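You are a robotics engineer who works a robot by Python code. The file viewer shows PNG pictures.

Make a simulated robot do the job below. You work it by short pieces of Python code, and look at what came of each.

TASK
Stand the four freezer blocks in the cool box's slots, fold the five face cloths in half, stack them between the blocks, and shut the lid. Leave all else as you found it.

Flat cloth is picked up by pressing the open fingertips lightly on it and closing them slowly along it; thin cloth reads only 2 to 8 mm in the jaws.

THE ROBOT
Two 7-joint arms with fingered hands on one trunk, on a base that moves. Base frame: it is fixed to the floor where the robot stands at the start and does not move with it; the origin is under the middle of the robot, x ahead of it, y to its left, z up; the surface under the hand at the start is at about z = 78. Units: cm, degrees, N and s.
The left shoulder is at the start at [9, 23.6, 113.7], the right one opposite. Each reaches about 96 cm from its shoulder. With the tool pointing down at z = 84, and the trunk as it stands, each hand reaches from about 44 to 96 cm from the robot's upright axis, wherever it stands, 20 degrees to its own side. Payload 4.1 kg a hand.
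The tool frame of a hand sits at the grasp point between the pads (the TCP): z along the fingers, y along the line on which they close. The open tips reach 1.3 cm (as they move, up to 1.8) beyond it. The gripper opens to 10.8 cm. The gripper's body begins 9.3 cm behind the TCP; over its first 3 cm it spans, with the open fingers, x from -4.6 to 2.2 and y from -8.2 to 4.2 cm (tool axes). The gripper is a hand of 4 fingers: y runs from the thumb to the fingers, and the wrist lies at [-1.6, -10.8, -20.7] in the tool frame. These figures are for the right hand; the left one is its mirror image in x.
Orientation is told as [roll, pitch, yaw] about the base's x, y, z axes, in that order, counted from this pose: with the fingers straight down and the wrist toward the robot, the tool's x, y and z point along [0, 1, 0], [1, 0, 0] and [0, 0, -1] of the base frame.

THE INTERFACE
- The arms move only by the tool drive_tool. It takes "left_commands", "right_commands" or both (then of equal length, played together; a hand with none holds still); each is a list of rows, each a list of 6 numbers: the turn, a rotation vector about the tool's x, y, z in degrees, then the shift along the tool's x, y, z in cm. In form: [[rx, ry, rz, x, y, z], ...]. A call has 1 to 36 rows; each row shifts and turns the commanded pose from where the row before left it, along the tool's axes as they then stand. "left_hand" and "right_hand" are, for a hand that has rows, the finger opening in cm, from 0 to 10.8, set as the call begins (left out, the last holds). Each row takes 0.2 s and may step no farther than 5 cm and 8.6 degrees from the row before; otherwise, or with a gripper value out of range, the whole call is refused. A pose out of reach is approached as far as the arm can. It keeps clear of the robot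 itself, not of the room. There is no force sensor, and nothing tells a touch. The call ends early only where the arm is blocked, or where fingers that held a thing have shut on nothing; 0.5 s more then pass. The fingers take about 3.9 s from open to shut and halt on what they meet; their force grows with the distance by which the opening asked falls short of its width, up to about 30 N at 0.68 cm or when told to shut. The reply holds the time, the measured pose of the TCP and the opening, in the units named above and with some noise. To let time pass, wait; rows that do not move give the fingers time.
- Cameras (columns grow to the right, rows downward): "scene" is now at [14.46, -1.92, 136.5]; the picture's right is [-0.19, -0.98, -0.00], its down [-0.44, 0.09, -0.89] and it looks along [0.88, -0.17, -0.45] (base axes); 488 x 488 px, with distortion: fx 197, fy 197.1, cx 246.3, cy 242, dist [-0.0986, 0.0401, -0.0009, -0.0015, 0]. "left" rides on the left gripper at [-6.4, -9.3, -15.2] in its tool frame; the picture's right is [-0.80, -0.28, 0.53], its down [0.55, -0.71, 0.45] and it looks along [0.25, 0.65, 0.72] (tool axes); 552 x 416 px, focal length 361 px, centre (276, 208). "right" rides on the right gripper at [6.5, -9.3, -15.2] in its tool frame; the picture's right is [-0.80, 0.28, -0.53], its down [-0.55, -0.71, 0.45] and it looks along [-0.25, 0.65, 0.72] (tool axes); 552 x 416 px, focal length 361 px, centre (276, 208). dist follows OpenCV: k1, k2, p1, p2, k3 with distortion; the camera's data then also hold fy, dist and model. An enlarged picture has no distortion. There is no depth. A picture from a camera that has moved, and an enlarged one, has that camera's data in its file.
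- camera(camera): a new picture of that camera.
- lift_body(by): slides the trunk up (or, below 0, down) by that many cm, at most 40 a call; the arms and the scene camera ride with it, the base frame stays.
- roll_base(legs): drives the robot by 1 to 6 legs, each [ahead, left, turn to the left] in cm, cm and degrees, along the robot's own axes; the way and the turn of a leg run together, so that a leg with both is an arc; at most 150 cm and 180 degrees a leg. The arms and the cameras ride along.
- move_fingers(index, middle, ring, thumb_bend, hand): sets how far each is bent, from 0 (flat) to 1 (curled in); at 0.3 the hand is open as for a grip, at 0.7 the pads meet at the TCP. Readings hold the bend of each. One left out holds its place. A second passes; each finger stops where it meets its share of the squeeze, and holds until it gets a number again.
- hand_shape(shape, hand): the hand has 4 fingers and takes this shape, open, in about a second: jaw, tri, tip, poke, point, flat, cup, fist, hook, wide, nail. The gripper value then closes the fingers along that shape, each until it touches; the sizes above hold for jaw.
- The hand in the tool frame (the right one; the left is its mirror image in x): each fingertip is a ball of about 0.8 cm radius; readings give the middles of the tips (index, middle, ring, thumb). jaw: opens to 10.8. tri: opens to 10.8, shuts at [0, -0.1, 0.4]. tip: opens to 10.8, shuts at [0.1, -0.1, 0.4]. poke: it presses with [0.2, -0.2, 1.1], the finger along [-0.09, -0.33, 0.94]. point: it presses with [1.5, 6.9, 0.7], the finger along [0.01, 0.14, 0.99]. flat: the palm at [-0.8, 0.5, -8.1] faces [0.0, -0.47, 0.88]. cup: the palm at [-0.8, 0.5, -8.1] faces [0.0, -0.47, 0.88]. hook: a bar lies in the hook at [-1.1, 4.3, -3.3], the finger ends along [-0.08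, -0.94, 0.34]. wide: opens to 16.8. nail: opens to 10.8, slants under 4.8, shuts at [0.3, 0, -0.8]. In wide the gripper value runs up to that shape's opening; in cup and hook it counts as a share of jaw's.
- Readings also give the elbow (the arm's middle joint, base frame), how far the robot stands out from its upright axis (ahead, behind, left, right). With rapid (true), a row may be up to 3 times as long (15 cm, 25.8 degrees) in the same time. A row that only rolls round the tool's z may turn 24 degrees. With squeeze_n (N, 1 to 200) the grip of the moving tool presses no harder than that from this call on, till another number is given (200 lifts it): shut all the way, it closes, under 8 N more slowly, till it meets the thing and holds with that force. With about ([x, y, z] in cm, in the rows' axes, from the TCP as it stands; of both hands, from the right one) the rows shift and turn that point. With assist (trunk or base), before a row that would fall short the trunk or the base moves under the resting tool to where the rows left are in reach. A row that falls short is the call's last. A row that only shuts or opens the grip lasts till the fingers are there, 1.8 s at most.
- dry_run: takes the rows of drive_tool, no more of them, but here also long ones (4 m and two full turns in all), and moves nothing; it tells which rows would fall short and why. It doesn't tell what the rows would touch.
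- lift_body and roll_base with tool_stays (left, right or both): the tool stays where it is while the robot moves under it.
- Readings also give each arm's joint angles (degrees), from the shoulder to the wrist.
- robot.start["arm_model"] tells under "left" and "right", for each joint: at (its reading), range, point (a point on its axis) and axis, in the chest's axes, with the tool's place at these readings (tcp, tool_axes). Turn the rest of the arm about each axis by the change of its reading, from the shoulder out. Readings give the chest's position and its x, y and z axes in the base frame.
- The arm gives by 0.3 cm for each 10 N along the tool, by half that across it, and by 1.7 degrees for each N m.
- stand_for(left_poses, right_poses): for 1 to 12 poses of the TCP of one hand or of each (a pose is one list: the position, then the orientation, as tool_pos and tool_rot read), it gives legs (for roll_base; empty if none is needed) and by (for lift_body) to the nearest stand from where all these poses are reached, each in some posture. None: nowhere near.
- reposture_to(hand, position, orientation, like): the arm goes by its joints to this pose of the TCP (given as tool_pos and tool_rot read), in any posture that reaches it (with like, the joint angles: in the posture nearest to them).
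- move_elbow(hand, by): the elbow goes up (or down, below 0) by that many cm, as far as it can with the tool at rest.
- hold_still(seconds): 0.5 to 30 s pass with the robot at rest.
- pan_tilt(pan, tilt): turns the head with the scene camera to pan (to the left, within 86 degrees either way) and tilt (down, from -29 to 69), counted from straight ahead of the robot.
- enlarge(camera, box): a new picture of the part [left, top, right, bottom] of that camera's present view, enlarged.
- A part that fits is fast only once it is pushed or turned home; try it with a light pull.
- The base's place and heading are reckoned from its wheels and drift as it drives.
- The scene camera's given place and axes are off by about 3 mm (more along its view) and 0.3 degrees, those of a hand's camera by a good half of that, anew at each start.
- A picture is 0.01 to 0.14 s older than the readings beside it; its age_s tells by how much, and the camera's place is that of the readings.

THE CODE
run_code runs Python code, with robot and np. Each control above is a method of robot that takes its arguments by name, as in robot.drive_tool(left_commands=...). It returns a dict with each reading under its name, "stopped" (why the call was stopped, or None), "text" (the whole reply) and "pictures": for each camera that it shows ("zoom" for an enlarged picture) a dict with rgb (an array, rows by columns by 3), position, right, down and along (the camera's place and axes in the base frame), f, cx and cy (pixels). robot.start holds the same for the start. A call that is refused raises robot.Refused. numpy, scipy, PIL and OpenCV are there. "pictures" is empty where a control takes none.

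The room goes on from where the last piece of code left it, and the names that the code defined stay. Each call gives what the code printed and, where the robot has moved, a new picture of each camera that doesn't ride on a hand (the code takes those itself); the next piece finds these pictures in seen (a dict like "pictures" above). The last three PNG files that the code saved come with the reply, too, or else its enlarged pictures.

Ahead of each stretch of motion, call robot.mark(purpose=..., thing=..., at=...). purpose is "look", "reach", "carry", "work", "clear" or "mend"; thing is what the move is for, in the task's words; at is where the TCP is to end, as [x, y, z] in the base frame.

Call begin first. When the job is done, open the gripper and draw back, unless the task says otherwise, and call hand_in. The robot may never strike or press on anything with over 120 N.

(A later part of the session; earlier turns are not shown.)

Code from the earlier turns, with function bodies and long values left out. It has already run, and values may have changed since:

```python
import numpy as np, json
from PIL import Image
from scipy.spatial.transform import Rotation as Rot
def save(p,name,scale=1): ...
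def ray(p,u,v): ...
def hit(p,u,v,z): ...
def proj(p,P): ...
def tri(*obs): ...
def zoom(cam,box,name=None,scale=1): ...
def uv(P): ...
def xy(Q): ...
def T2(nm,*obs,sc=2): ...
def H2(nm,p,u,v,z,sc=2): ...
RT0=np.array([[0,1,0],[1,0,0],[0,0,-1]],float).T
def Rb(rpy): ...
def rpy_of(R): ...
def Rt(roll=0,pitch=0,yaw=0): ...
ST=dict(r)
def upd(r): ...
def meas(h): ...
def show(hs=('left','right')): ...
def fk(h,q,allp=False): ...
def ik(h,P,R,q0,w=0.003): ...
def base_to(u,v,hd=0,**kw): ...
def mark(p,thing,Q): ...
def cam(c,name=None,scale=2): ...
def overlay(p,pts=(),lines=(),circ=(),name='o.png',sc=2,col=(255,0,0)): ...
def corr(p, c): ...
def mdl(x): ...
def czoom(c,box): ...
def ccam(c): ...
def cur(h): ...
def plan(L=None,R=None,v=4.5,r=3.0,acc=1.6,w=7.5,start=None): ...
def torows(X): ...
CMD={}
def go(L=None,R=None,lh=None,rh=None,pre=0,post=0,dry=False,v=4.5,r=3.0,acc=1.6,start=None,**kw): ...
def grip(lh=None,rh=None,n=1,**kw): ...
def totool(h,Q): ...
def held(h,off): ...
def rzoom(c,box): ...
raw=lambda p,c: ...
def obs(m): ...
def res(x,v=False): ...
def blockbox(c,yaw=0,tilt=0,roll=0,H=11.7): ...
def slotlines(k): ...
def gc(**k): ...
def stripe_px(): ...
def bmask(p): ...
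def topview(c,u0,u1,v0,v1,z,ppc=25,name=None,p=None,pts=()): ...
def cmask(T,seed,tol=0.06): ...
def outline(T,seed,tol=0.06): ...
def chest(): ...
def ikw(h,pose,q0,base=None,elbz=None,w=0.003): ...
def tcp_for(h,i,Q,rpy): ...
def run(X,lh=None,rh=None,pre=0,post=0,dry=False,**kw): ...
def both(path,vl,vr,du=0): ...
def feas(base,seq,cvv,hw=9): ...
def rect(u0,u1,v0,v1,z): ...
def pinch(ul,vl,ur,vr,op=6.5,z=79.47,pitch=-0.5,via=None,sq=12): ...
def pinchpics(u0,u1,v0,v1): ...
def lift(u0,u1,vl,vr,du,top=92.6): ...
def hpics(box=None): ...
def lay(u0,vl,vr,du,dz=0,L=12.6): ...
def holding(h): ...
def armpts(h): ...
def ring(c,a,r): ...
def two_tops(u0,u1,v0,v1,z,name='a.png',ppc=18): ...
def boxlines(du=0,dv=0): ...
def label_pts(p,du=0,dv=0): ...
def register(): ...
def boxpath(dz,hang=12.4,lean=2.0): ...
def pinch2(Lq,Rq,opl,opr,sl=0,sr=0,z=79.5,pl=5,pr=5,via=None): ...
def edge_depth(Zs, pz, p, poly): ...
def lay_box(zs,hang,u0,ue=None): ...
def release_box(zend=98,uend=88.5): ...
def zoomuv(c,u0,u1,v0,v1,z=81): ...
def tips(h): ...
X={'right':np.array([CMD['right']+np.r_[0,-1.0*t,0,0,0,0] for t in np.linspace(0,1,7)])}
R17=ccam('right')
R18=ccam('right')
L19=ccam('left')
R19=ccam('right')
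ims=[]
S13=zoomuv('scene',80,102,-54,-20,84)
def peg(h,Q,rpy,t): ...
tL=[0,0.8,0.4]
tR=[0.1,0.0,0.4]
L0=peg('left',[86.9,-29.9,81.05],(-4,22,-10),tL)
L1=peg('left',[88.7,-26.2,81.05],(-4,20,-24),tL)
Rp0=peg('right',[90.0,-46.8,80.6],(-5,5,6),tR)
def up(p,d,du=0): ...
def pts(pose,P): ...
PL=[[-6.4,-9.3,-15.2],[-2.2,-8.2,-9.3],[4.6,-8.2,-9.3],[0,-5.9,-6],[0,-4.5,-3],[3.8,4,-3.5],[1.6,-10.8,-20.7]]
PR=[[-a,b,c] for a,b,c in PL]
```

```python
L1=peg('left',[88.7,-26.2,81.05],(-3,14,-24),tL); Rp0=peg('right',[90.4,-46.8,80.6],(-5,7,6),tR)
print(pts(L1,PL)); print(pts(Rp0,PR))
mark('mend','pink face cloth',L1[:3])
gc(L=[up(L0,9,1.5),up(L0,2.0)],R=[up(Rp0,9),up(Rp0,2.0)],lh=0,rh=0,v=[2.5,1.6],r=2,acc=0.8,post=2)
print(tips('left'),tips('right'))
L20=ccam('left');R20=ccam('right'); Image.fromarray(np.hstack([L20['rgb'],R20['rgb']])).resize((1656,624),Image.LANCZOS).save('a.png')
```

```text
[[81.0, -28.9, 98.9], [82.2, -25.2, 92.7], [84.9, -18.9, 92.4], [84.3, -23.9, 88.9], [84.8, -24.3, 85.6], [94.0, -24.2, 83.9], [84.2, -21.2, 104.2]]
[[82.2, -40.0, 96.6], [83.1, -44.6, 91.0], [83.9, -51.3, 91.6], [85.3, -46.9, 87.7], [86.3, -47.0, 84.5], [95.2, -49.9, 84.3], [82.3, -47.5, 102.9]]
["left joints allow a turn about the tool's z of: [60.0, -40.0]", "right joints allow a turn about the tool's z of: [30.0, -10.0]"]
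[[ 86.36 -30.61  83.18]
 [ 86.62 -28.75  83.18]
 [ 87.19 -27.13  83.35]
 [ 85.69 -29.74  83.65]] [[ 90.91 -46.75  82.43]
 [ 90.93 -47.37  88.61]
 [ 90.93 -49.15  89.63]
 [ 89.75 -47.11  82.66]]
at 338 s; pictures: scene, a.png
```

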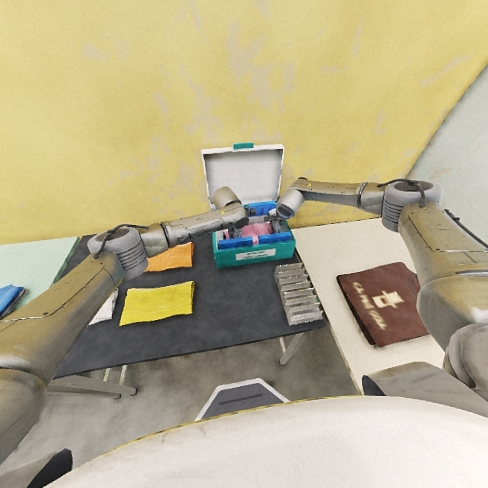

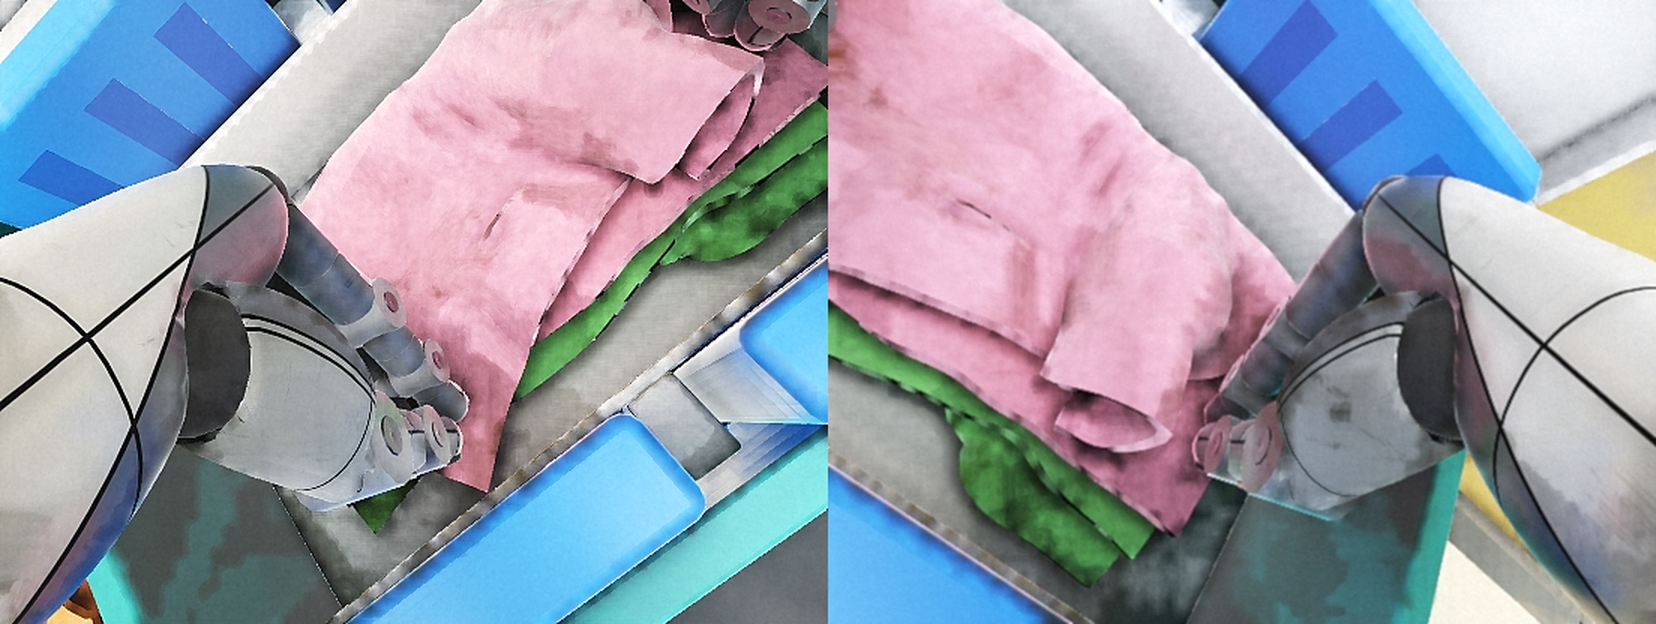

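```python
def TT(nm,a,b): return T2(nm,(L20,a[0],a[1]),(R20,b[0]-828,b[1]),sc=1.5)
TT('pleat tip',(657,183),(1043,374)); TT('roll right',(763,62),(1172,435)); TT('corner tip',(700,180),(1055,425))
H2('top left corner',L20,489,491,79.6,sc=1.5)
L0b=up(L0,-0.1,0.2); L1b=up(L1,-0.1,0.2); Rb=up(Rp0,0.15)
gc(L=[L0b],R=[Rb],v=0.7,acc=0.5)
print(tips('left'),tips('right'))
gc(L=[L1b],R=[Rb],v=0.7,acc=0.4)
print(tips('left'),tips('right'))
L21=ccam('left');R21=ccam('right'); Image.fromarray(np.hstack([L21['rgb'],R21['rgb']])).resize((1656,624),Image.LANCZOS).save('a.png')
```

```text
pleat tip [ 87.79 -41.02  82.58] [0.07, 0.07]
roll right [ 87.82 -44.61  85.09] [0.07, 0.07]
corner tip [ 87.13 -42.38  81.57] [0.06, 0.06]
top left corner [ 83.4  -29.16  79.6 ]
Traceback (most recent call last):
  File "code119", line 5, in <module>
    gc(L=[L0b],R=[Rb],v=0.7,acc=0.5)
    ~~^^^^^^^^^^^^^^^^^^^^^^^^^^^^^^
  File "code32", line 4, in gc
    for h in ('left','right'): st.setdefault(h,cur(h))
                                               ~~~^^^
  File "code14", line 3, in cur
    p,R=meas(h); e=rpy_of(R); e[2]-=np.degrees(TH); e[2]=(e[2]+180)%360-180
        ~~~~^^^
  File "code6", line 13, in meas
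    def meas(h): return np.array(ST[h+'_tool_pos'],float),Rb(ST[h+'_tool_rot'])
                                                          ~~^^^^^^^^^^^^^^^^^^^
TypeError: 'list' object is not callable
at 338 s; pictures: none, as the robot has not moved
```

```python
PIN=list(Rb)
def Rb(rpy): return Rot.from_euler('xyz',rpy,degrees=True).as_matrix()@RT0
gc(L=[L0b],R=[PIN],v=0.7,acc=0.5)
print(tips('left'),tips('right'))
gc(L=[L1b],R=[PIN],v=0.7,acc=0.4)
print(tips('left'),tips('right'))
L21=ccam('left');R21=ccam('right'); Image.fromarray(np.hstack([L21['rgb'],R21['rgb']])).resize((1656,624),Image.LANCZOS).save('a.png')
```

```text
["left joints allow a turn about the tool's z of: [50.0, -40.0]", "right joints allow a turn about the tool's z of: [30.0, -10.0]"]
[[ 86.66 -30.61  81.12]
 [ 86.73 -28.83  81.31]
 [ 86.98 -27.13  81.51]
 [ 86.08 -29.9   81.58]] [[ 90.78 -46.64  80.83]
 [ 90.82 -47.38  87.3 ]
 [ 90.95 -49.01  88.18]
 [ 89.79 -46.99  81.04]]
["left joints allow a turn about the tool's z of: [50.0, -60.0]", "right joints allow a turn about the tool's z of: [100.0, -10.0]"]
[[ 88.21 -26.85  81.14]
 [ 88.73 -24.91  81.19]
 [ 89.43 -23.36  81.47]
 [ 87.86 -25.82  81.42]] [[ 90.65 -46.66  80.74]
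 [ 90.97 -47.28  87.52]
 [ 91.11 -49.01  88.35]
 [ 89.76 -46.96  80.95]]
at 347 s; pictures: scene, a.png
```

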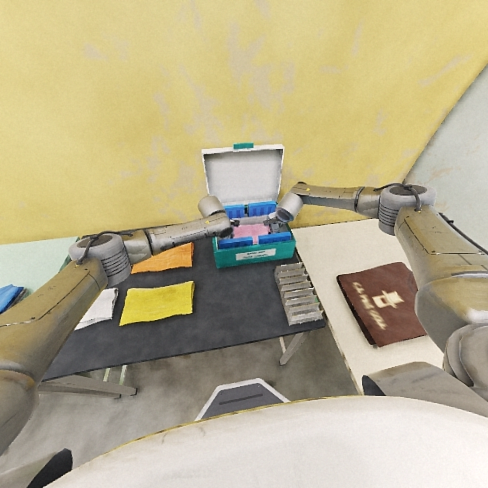

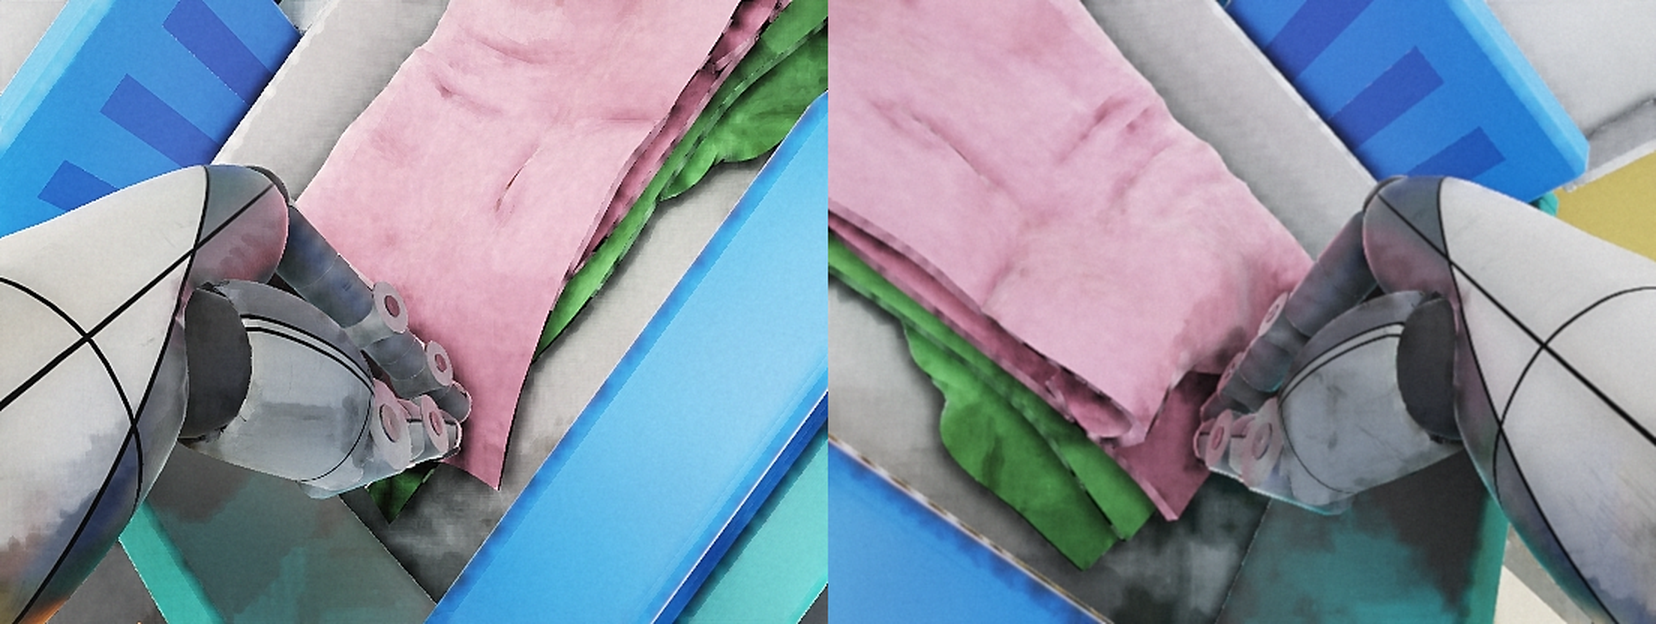

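```python
H2('top left corner before',L20,489,491,79.6,sc=1.5); H2('green left corner before',L20,375,533,79.8,sc=1.5)
H2('top left corner',L21,499,490,79.6,sc=1.5); H2('green left corner',L21,390,522,79.8,sc=1.5)
H2('pink bot R before',R20,1175-828,536,80.3,sc=1.5); H2('pink bot R',R21,1173-828,520,80.3,sc=1.5)
ims=[]
for p in (L21,R21):
    topview('right',80,103,-54,-18,80.6,ppc=24,name='/tmp/t.png',p=p); ims.append(np.array(Image.open('/tmp/t.png')))
Image.fromarray(np.vstack(ims)).save('a.png')
save(zoomuv('right',84,92,-49,-39,81),'b.png',2)
S14=zoomuv('scene',80,102,-54,-20,84); save(S14,'c.png',2)
```

```text
top left corner before [ 83.4  -29.16  79.6 ]
green left corner before [ 84.87 -24.27  79.8 ]
top left corner [ 85.33 -25.47  79.6 ]
green left corner [ 87.72 -21.97  79.8 ]
pink bot R before [ 87.03 -48.38  80.3 ]
pink bot R [ 86.86 -47.21  80.3 ]
at 350 s; pictures: a.png, b.png, c.png
```

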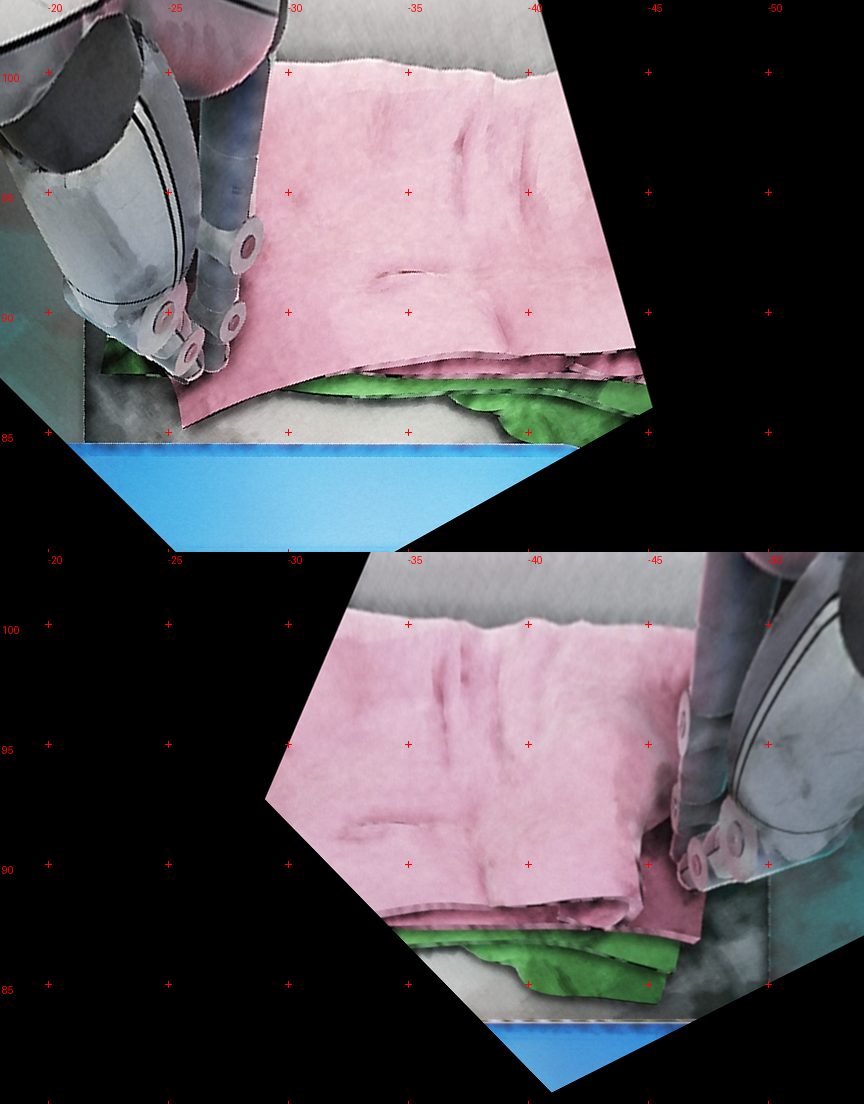

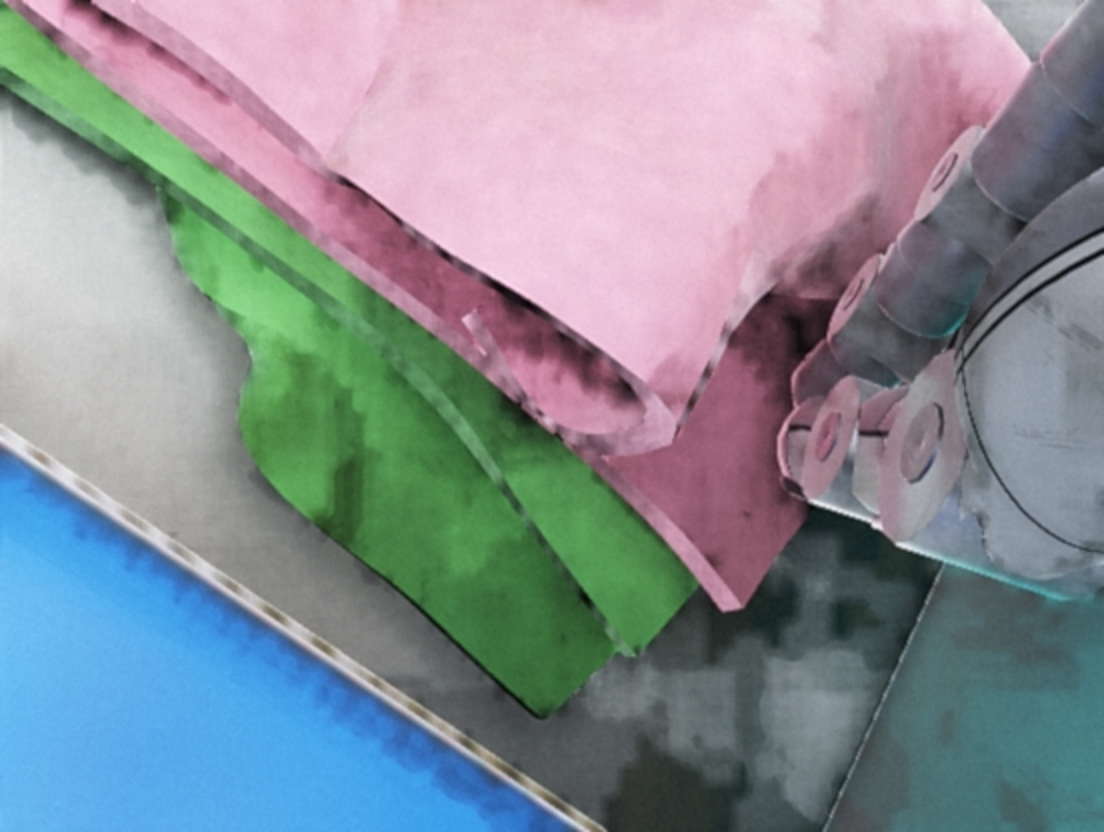

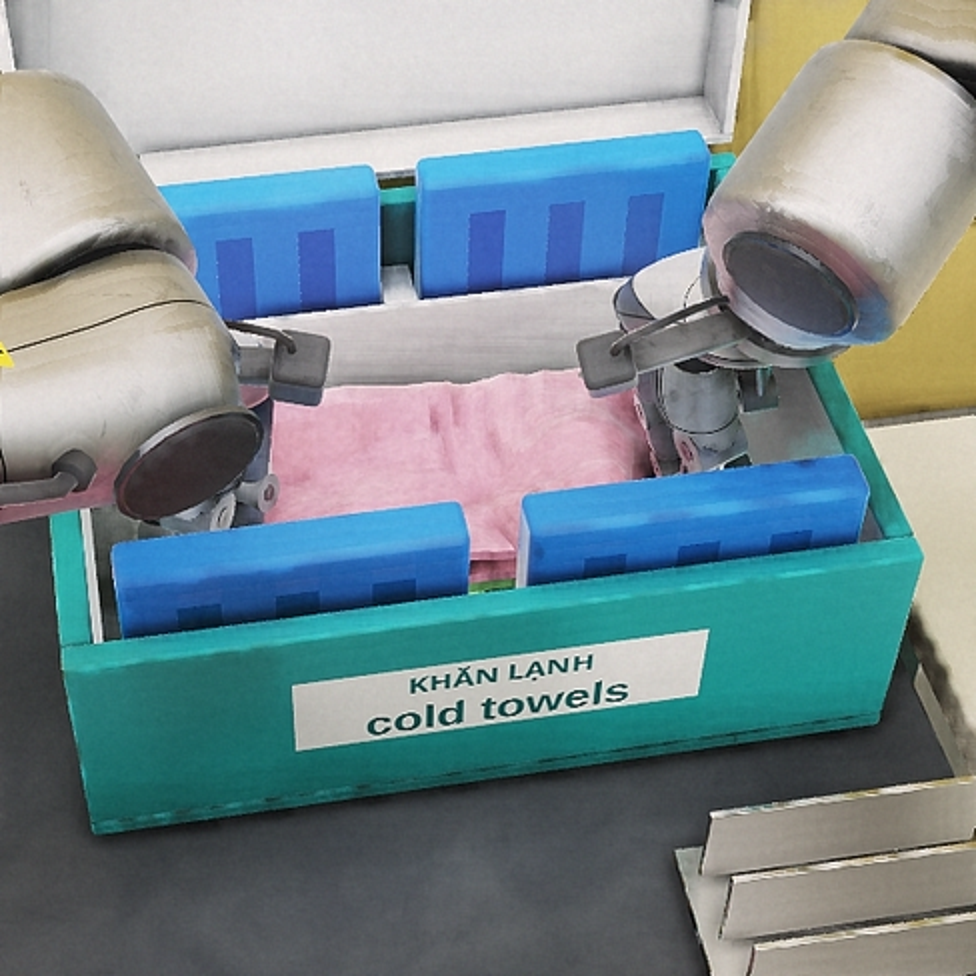

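```python
PIN1=peg('right',[90.0,-46.6,81.5],(-5,8,6),tR); PIN2=peg('right',[89.8,-45.5,81.4],(-5,9,6),tR); PIN3=peg('right',[89.8,-45.5,80.72],(-5,9,6),tR)
PIN4=peg('right',[88.3,-46.2,80.72],(-5,15,6),tR)
L2=peg('left',[86.4,-26.9,81.0],(-3,24,-18),tL)
print(pts(L2,PL)); print(pts(PIN4,PR))
gc(L=[L1b]*3+[L2],R=[PIN1,PIN2,PIN3,PIN4],dry=True)
gc(R=[PIN1,PIN2,PIN3],v=0.8,r=0.4,acc=0.6)
gc(L=[L2],R=[PIN4],v=0.7,acc=0.4)
print(tips('left'),tips('right'))
gc(L=[up(L2,3,0.3),[90.5,-26.9,91,0,8,-6]],R=[up(PIN4,3,0.3),[90.5,-44.7,91,0,5,3]],v=[1.2,2.2],r=1.5,acc=0.8)
L22=ccam('left');R22=ccam('right'); Image.fromarray(np.hstack([L22['rgb'],R22['rgb']])).resize((1656,624),Image.LANCZOS).save('b.png')
ims=[]
for p in (L22,R22):
    topview('right',80,103,-54,-18,80.6,ppc=24,name='/tmp/t.png',p=p); ims.append(np.array(Image.open('/tmp/t.png')))
Image.fromarray(np.vstack(ims)).save('a.png')
S15=zoomuv('scene',80,102,-54,-20,84); save(S15,'c.png',2)
```

```text
[[82.1, -31.4, 99.6], [81.9, -27.2, 93.6], [83.8, -20.7, 93.3], [83.2, -25.5, 89.6], [83.2, -25.7, 86.3], [91.8, -24.5, 83.1], [85.3, -23.7, 104.9]]
[[82.4, -39.1, 97.6], [82.6, -43.9, 92.0], [83.4, -50.6, 92.6], [84.2, -46.2, 88.4], [84.8, -46.4, 85.2], [93.6, -49.2, 83.8], [83.4, -46.6, 104.0]]
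5 every row is in reach
left fingertips at the last pose, as now bent (base frame): [[89.4, 11.6, 81.1], [88.8, 13.6, 81.3], [88.7, 15.3, 81.6], [88.6, 12.3, 81.6]]
right fingertips at the last pose, as now bent (base frame): [[99.8, -3.7, 80.6], [101.2, -3.7, 87.3], [102.1, -5.2, 88.2], [99.1, -4.5, 81.0]]
["right joints allow a turn about the tool's z of: [100.0, -10.0]"]
["left joints allow a turn about the tool's z of: [50.0, -40.0]", "right joints allow a turn about the tool's z of: [90.0, -10.0]"]
[[ 85.76 -27.7   81.28]
 [ 86.09 -25.73  81.37]
 [ 86.67 -24.13  81.63]
 [ 85.39 -26.79  81.65]] [[ 88.72 -46.09  80.72]
 [ 89.94 -46.64  87.41]
 [ 90.19 -48.36  88.23]
 [ 87.88 -46.39  81.06]]
["left joints allow a turn about the tool's z of: [80.0, -40.0]", "right joints allow a turn about the tool's z of: [120.0, -20.0]"]
at 361 s; pictures: scene, t.png, a.png, c.png
```

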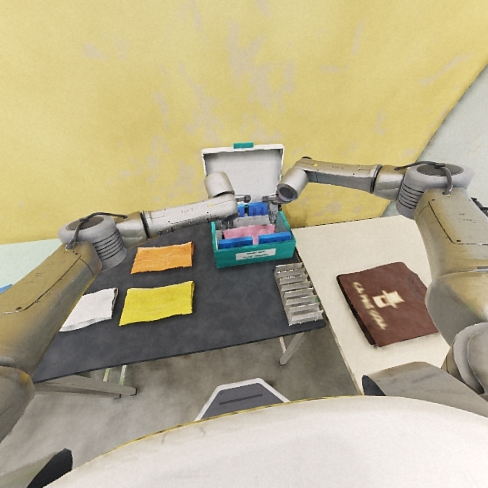

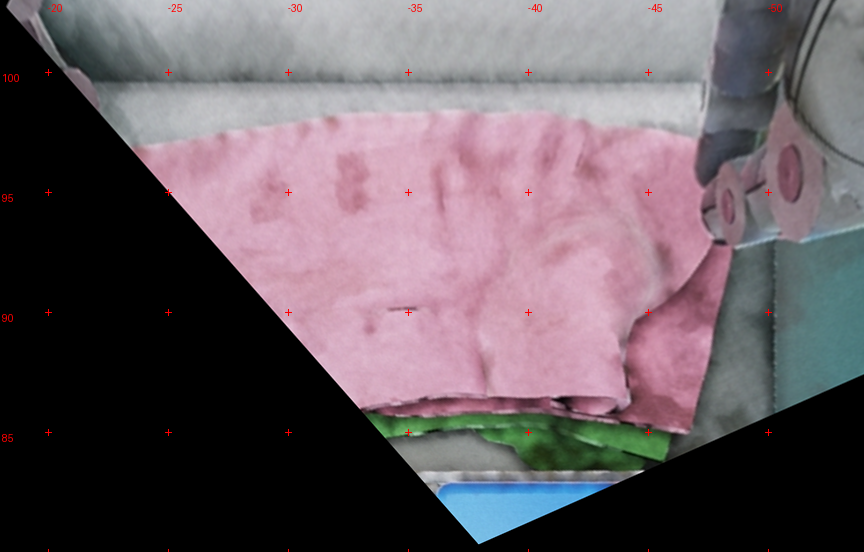

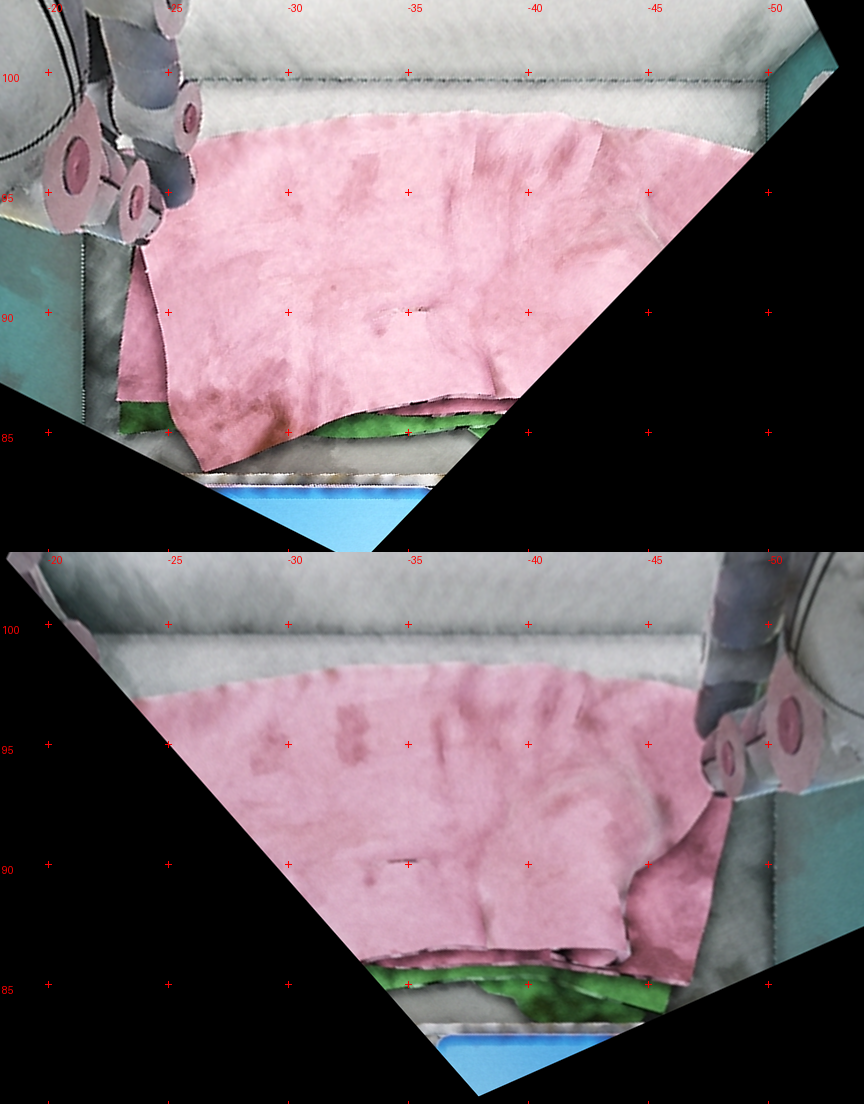

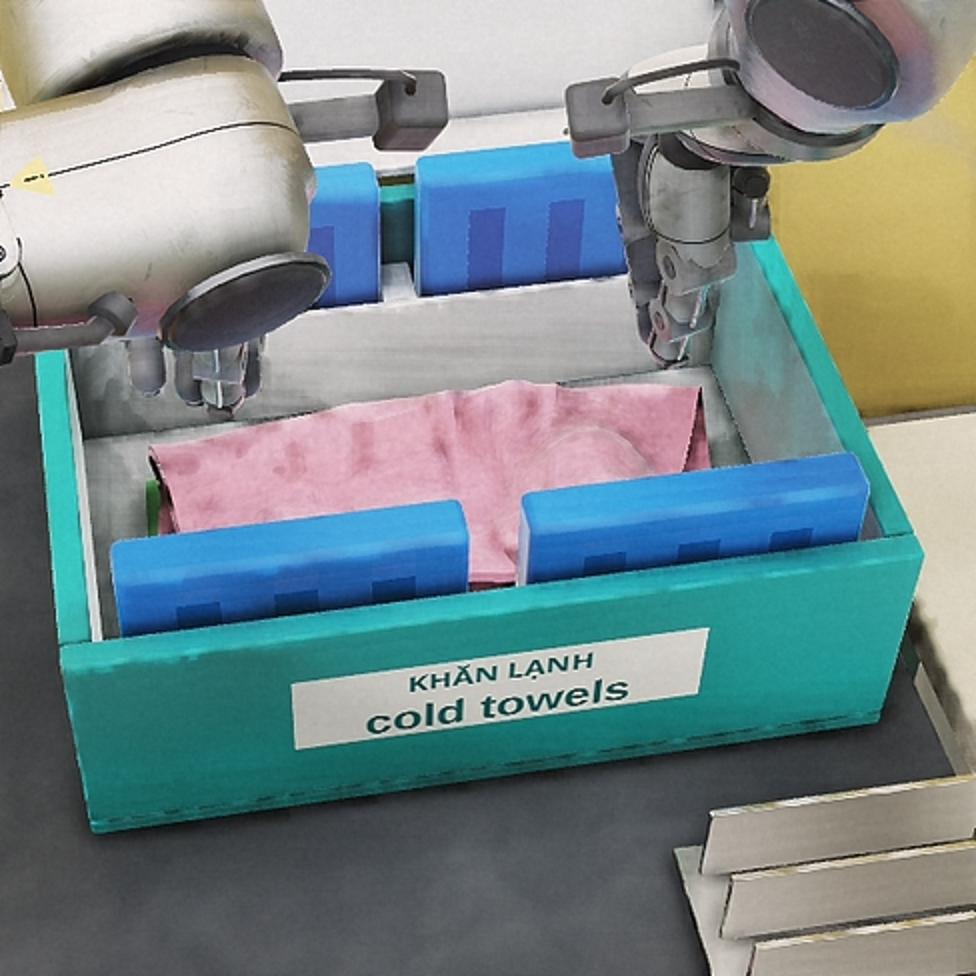

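```python
def pinkmask(rgb):
    a=rgb.astype(int); return (a[...,0]-a[...,1]>22)&(a[...,0]>110)&(a[...,2]>=a[...,1]-5)
def sil(p,v,z,mask,u0=101,u1=90):
    us=np.arange(u0,u1,-0.05); q_=proj(p,xy(np.c_[us,np.full(len(us),v),np.full(len(us),z)])).round().astype(int)
    H,W=mask.shape; ok=(q_[:,0]>=0)&(q_[:,0]<W)&(q_[:,1]>=0)&(q_[:,1]<H)
    m=np.zeros(len(us),bool); m[ok]=mask[q_[ok,1],q_[ok,0]]
    i=np.where(np.convolve(m,np.ones(6),'valid')==6)[0]
    return us[i[0]] if len(i) else np.nan
mS,mL,mR=pinkmask(S15['rgb']),pinkmask(L22['rgb']),pinkmask(R22['rgb'])
for v in (-25,-27,-30,-33,-36,-39,-42,-44.5,-46.5):
    zs=np.arange(81,85.1,0.25); a=np.array([sil(S15,v,z,mS) for z in zs]); p,m=(L22,mL) if v>-34 else (R22,mR); b=np.array([sil(p,v,z,m) for z in zs])
    i=np.nanargmin(np.abs(a-b)); print(v,'z',zs[i],'u',round(a[i],2),round(b[i],2))
Image.fromarray(np.hstack([L22['rgb'],R22['rgb']])).resize((1656,624),Image.LANCZOS).save('b.png')
full=ccam('scene'); q=proj(full,xy([94,-24,82])); SA=czoom('scene',[q[0]-10,q[1]-10,q[0]+10,q[1]+10]); save(SA,'a.png',2)
```

```text
-25 z 83.75 u 94.75 94.7
-27 z 83.0 u 95.85 95.9
-30 z 82.75 u 96.45 96.45
-33 z 82.75 u 96.85 96.85
-36 z 82.5 u 97.1 97.05
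-39 z 83.0 u 96.7 96.7
-42 z 82.75 u 96.75 96.75
-44.5 z 82.25 u 96.7 96.65
-46.5 z 82.5 u 96.1 96.15
at 361 s; pictures: b.png, a.png
```

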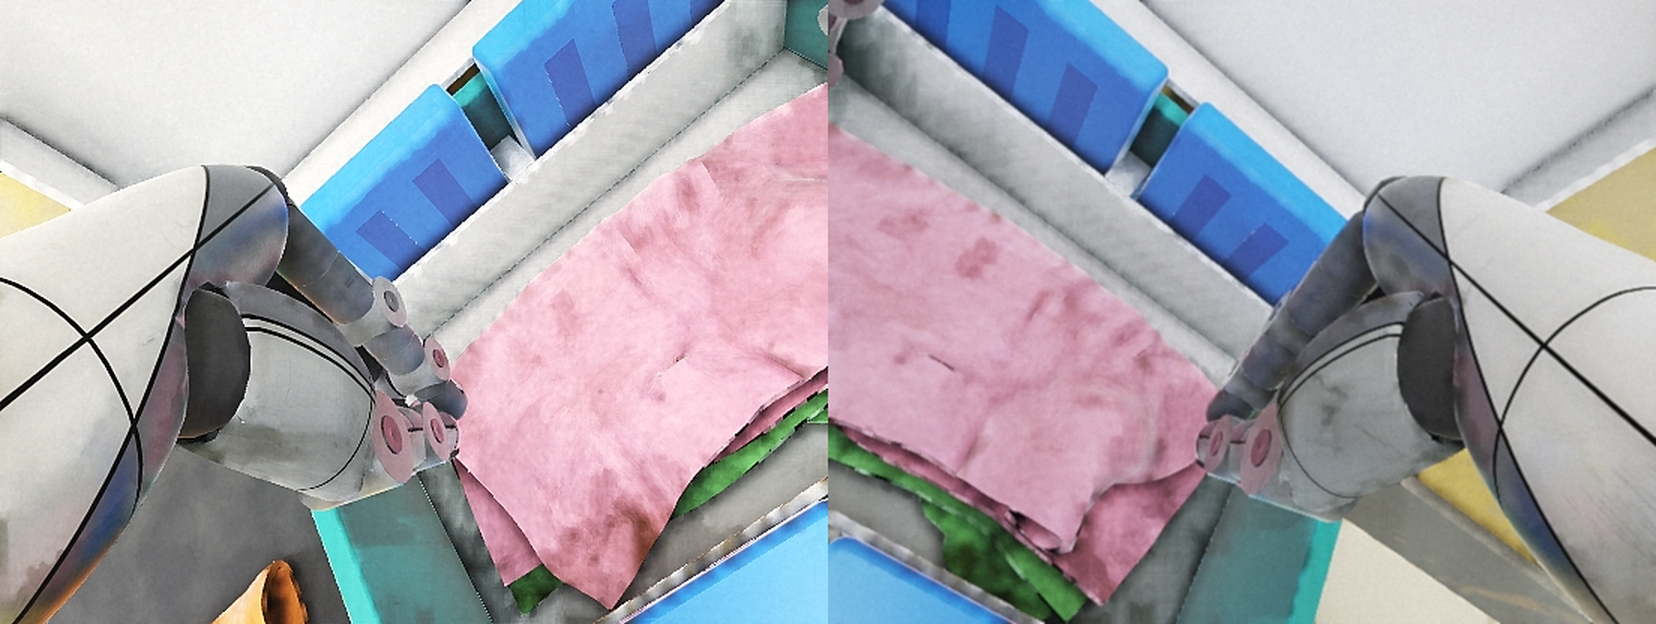

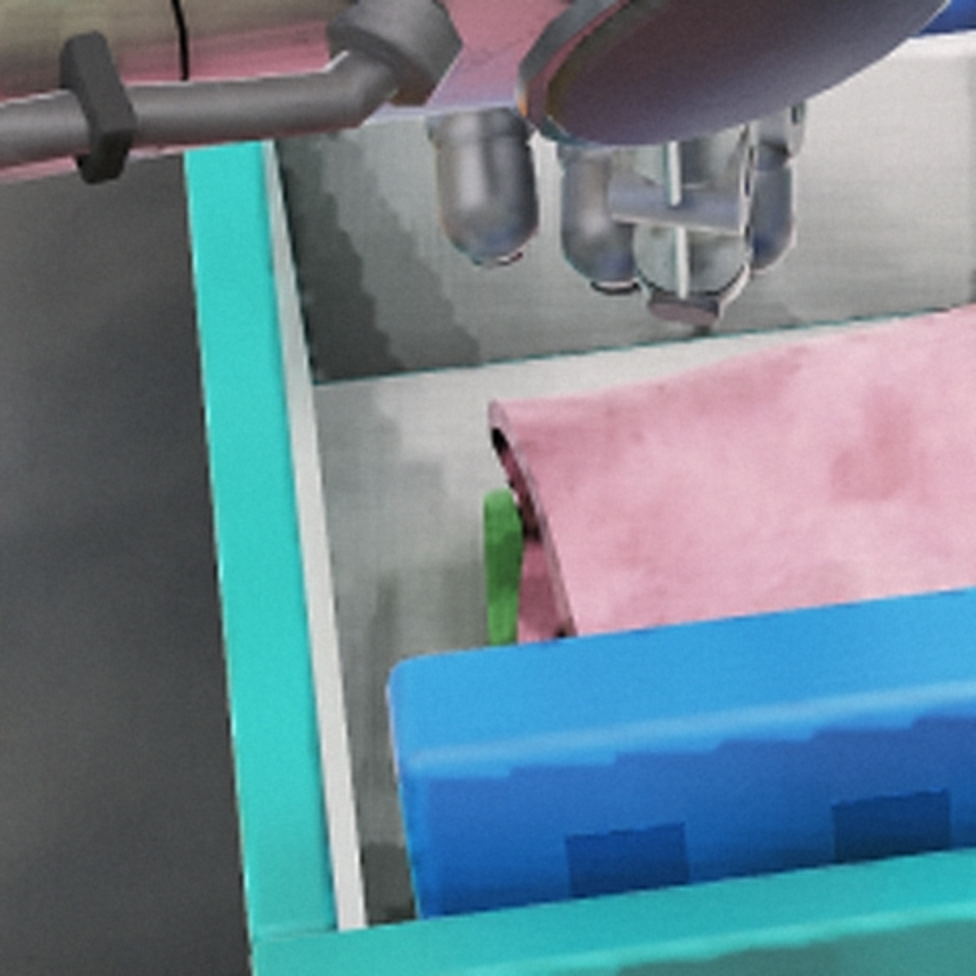

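```python
for z in (80.5,81.0): H2('green crease L',SA,500,490,z)
H2('pink crease L',SA,497,402,83.2)
DU=1.15; DV=0.6; vc=-35.7
mark('mend','pink face cloth',[95.2,-36.4,82])
upd(robot.hand_shape(shape='jaw',hand='right'))
gc(L=[[92.5,-27.2,90.5,0,3,0],[95.1,-27.3,85.5,0,0,0]],R=[[91.0,-45.2,90.5,0,2,1],[94.0,-45.5,86.5,0,0,0]],lh=2.8,rh=2.8,v=0.55,r=2,acc=0.4)
print(ST['left_width'],ST['right_width'])
print(tips('left'),tips('right'))
```

```text
green crease L [ 96.09 -23.88  80.5 ]
green crease L [ 95.58 -23.87  81.  ]
pink crease L [ 95.36 -23.99  83.2 ]
["left joints allow a turn about the tool's z of: [50.0, -30.0]", "right joints allow a turn about the tool's z of: [100.0, -20.0]"]
2.67 2.81
[[ 97.23 -28.07  85.05]
 [ 97.24 -26.28  85.13]
 [ 97.4  -24.56  85.54]
 [ 92.95 -27.12  85.28]] [[ 96.3  -44.88  86.1 ]
 [ 96.33 -46.7   86.06]
 [ 96.51 -48.4   86.37]
 [ 92.02 -45.81  86.16]]
at 366 s; pictures: scene
```

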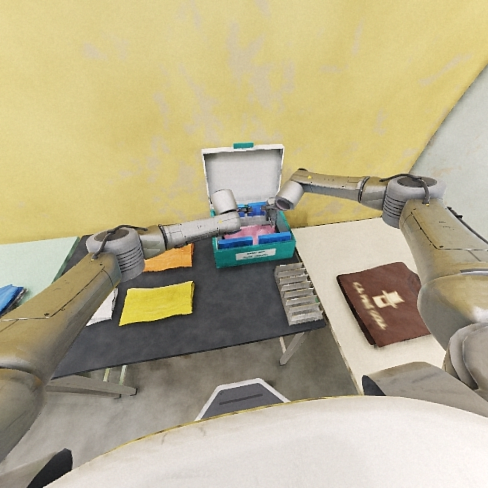

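```python
gc(L=[[95.2,-27.4,84.0,0,0,0],[95.15,-27.4,82.3,0,0,0]],R=[[95.75,-45.5,84.2,0,0,0],[95.65,-45.5,81.7,0,0,0]],v=[1.0,0.6],r=0.8,acc=0.5)
print(tips('left'),tips('right'))
L23=ccam('left');R23=ccam('right')
ts=np.linspace(0,1,6)
X={'left':np.array([CMD['left']+np.r_[-1.1*t,0,0.25*t,0,0,0] for t in ts]),'right':np.array([CMD['right']+np.r_[-1.1*t,0,0.7*t,0,0,0] for t in ts])}
run(X,lh=0,rh=0,post=6,squeeze_n=12)
print(tips('left'),tips('right'),holding('left'),holding('right'))
L24=ccam('left');R24=ccam('right'); Image.fromarray(np.vstack([np.hstack([L23['rgb'],R23['rgb']]),np.hstack([L24['rgb'],R24['rgb']])])).resize((1656,1248),Image.LANCZOS).save('a.png')
```

```text
["left joints allow a turn about the tool's z of: [50.0, -30.0]", "right joints allow a turn about the tool's z of: [80.0, -10.0]"]
[[ 97.21 -28.22  81.96]
 [ 97.21 -26.43  82.04]
 [ 97.36 -24.71  82.44]
 [ 92.92 -27.28  82.17]] [[ 97.71 -44.81  82.27]
 [ 97.36 -46.63  82.15]
 [ 97.9  -48.33  82.55]
 [ 93.43 -45.72  82.13]]
["left joints allow a turn about the tool's z of: [50.0, -40.0]", "right joints allow a turn about the tool's z of: [90.0, -10.0]"]
[[ 94.47 -28.23  82.12]
 [ 94.61 -26.34  82.14]
 [ 94.15 -24.63  82.67]
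 [ 92.99 -27.37  82.18]] [[ 95.07 -44.71  81.86]
 [ 95.3  -46.69  81.72]
 [ 94.85 -48.47  82.31]
 [ 93.44 -45.64  82.03]] 1.5450000000000002 1.745
at 372 s; pictures: scene, a.png
```

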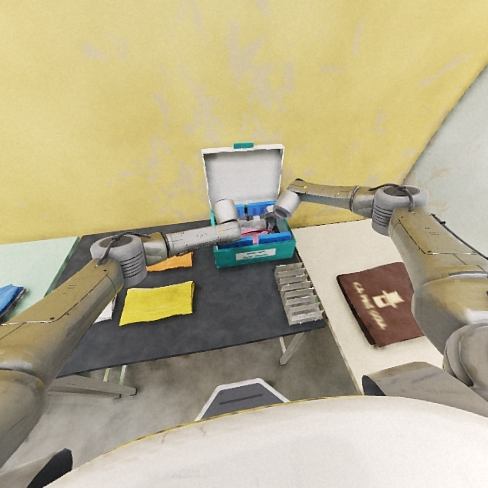

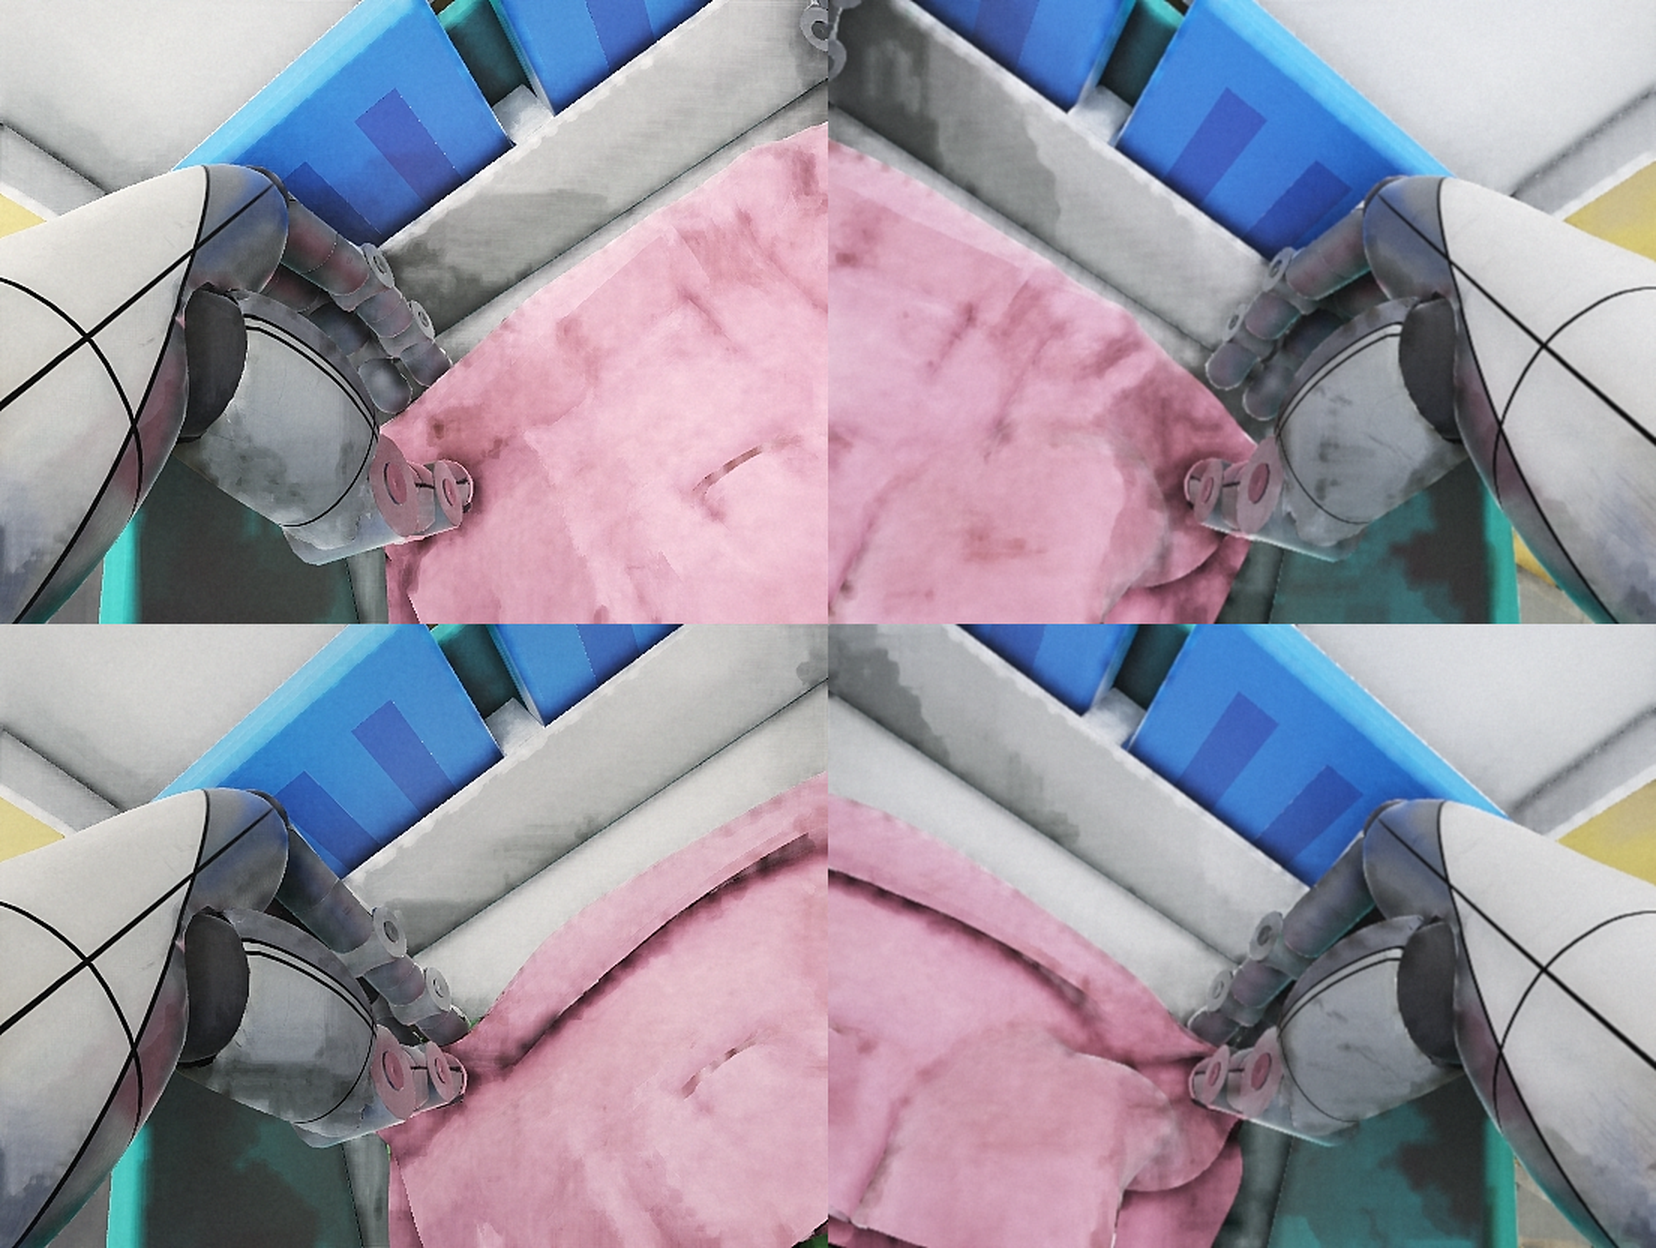

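```python
a=czoom('left',[230,230,370,335]); b=czoom('right',[182,230,322,335])
Image.fromarray(np.hstack([a['rgb'],b['rgb']])).resize((1656,624),Image.LANCZOS).save('a.png')
print(ST['left_fingertips'],ST['right_fingertips'])
S16=zoomuv('scene',80,102,-54,-20,84); save(S16,'c.png',2)
```

```text
[[-0.88, 0.39, 0.49], [1.01, 0.52, 0.47], [2.72, 0.06, -0.06], [-0.02, -1.09, 0.43]] [[0.95, 0.38, 0.47], [-1.03, 0.61, 0.61], [-2.81, 0.16, 0.02], [0.02, -1.25, 0.3]]
at 372 s; pictures: a.png, c.png
```

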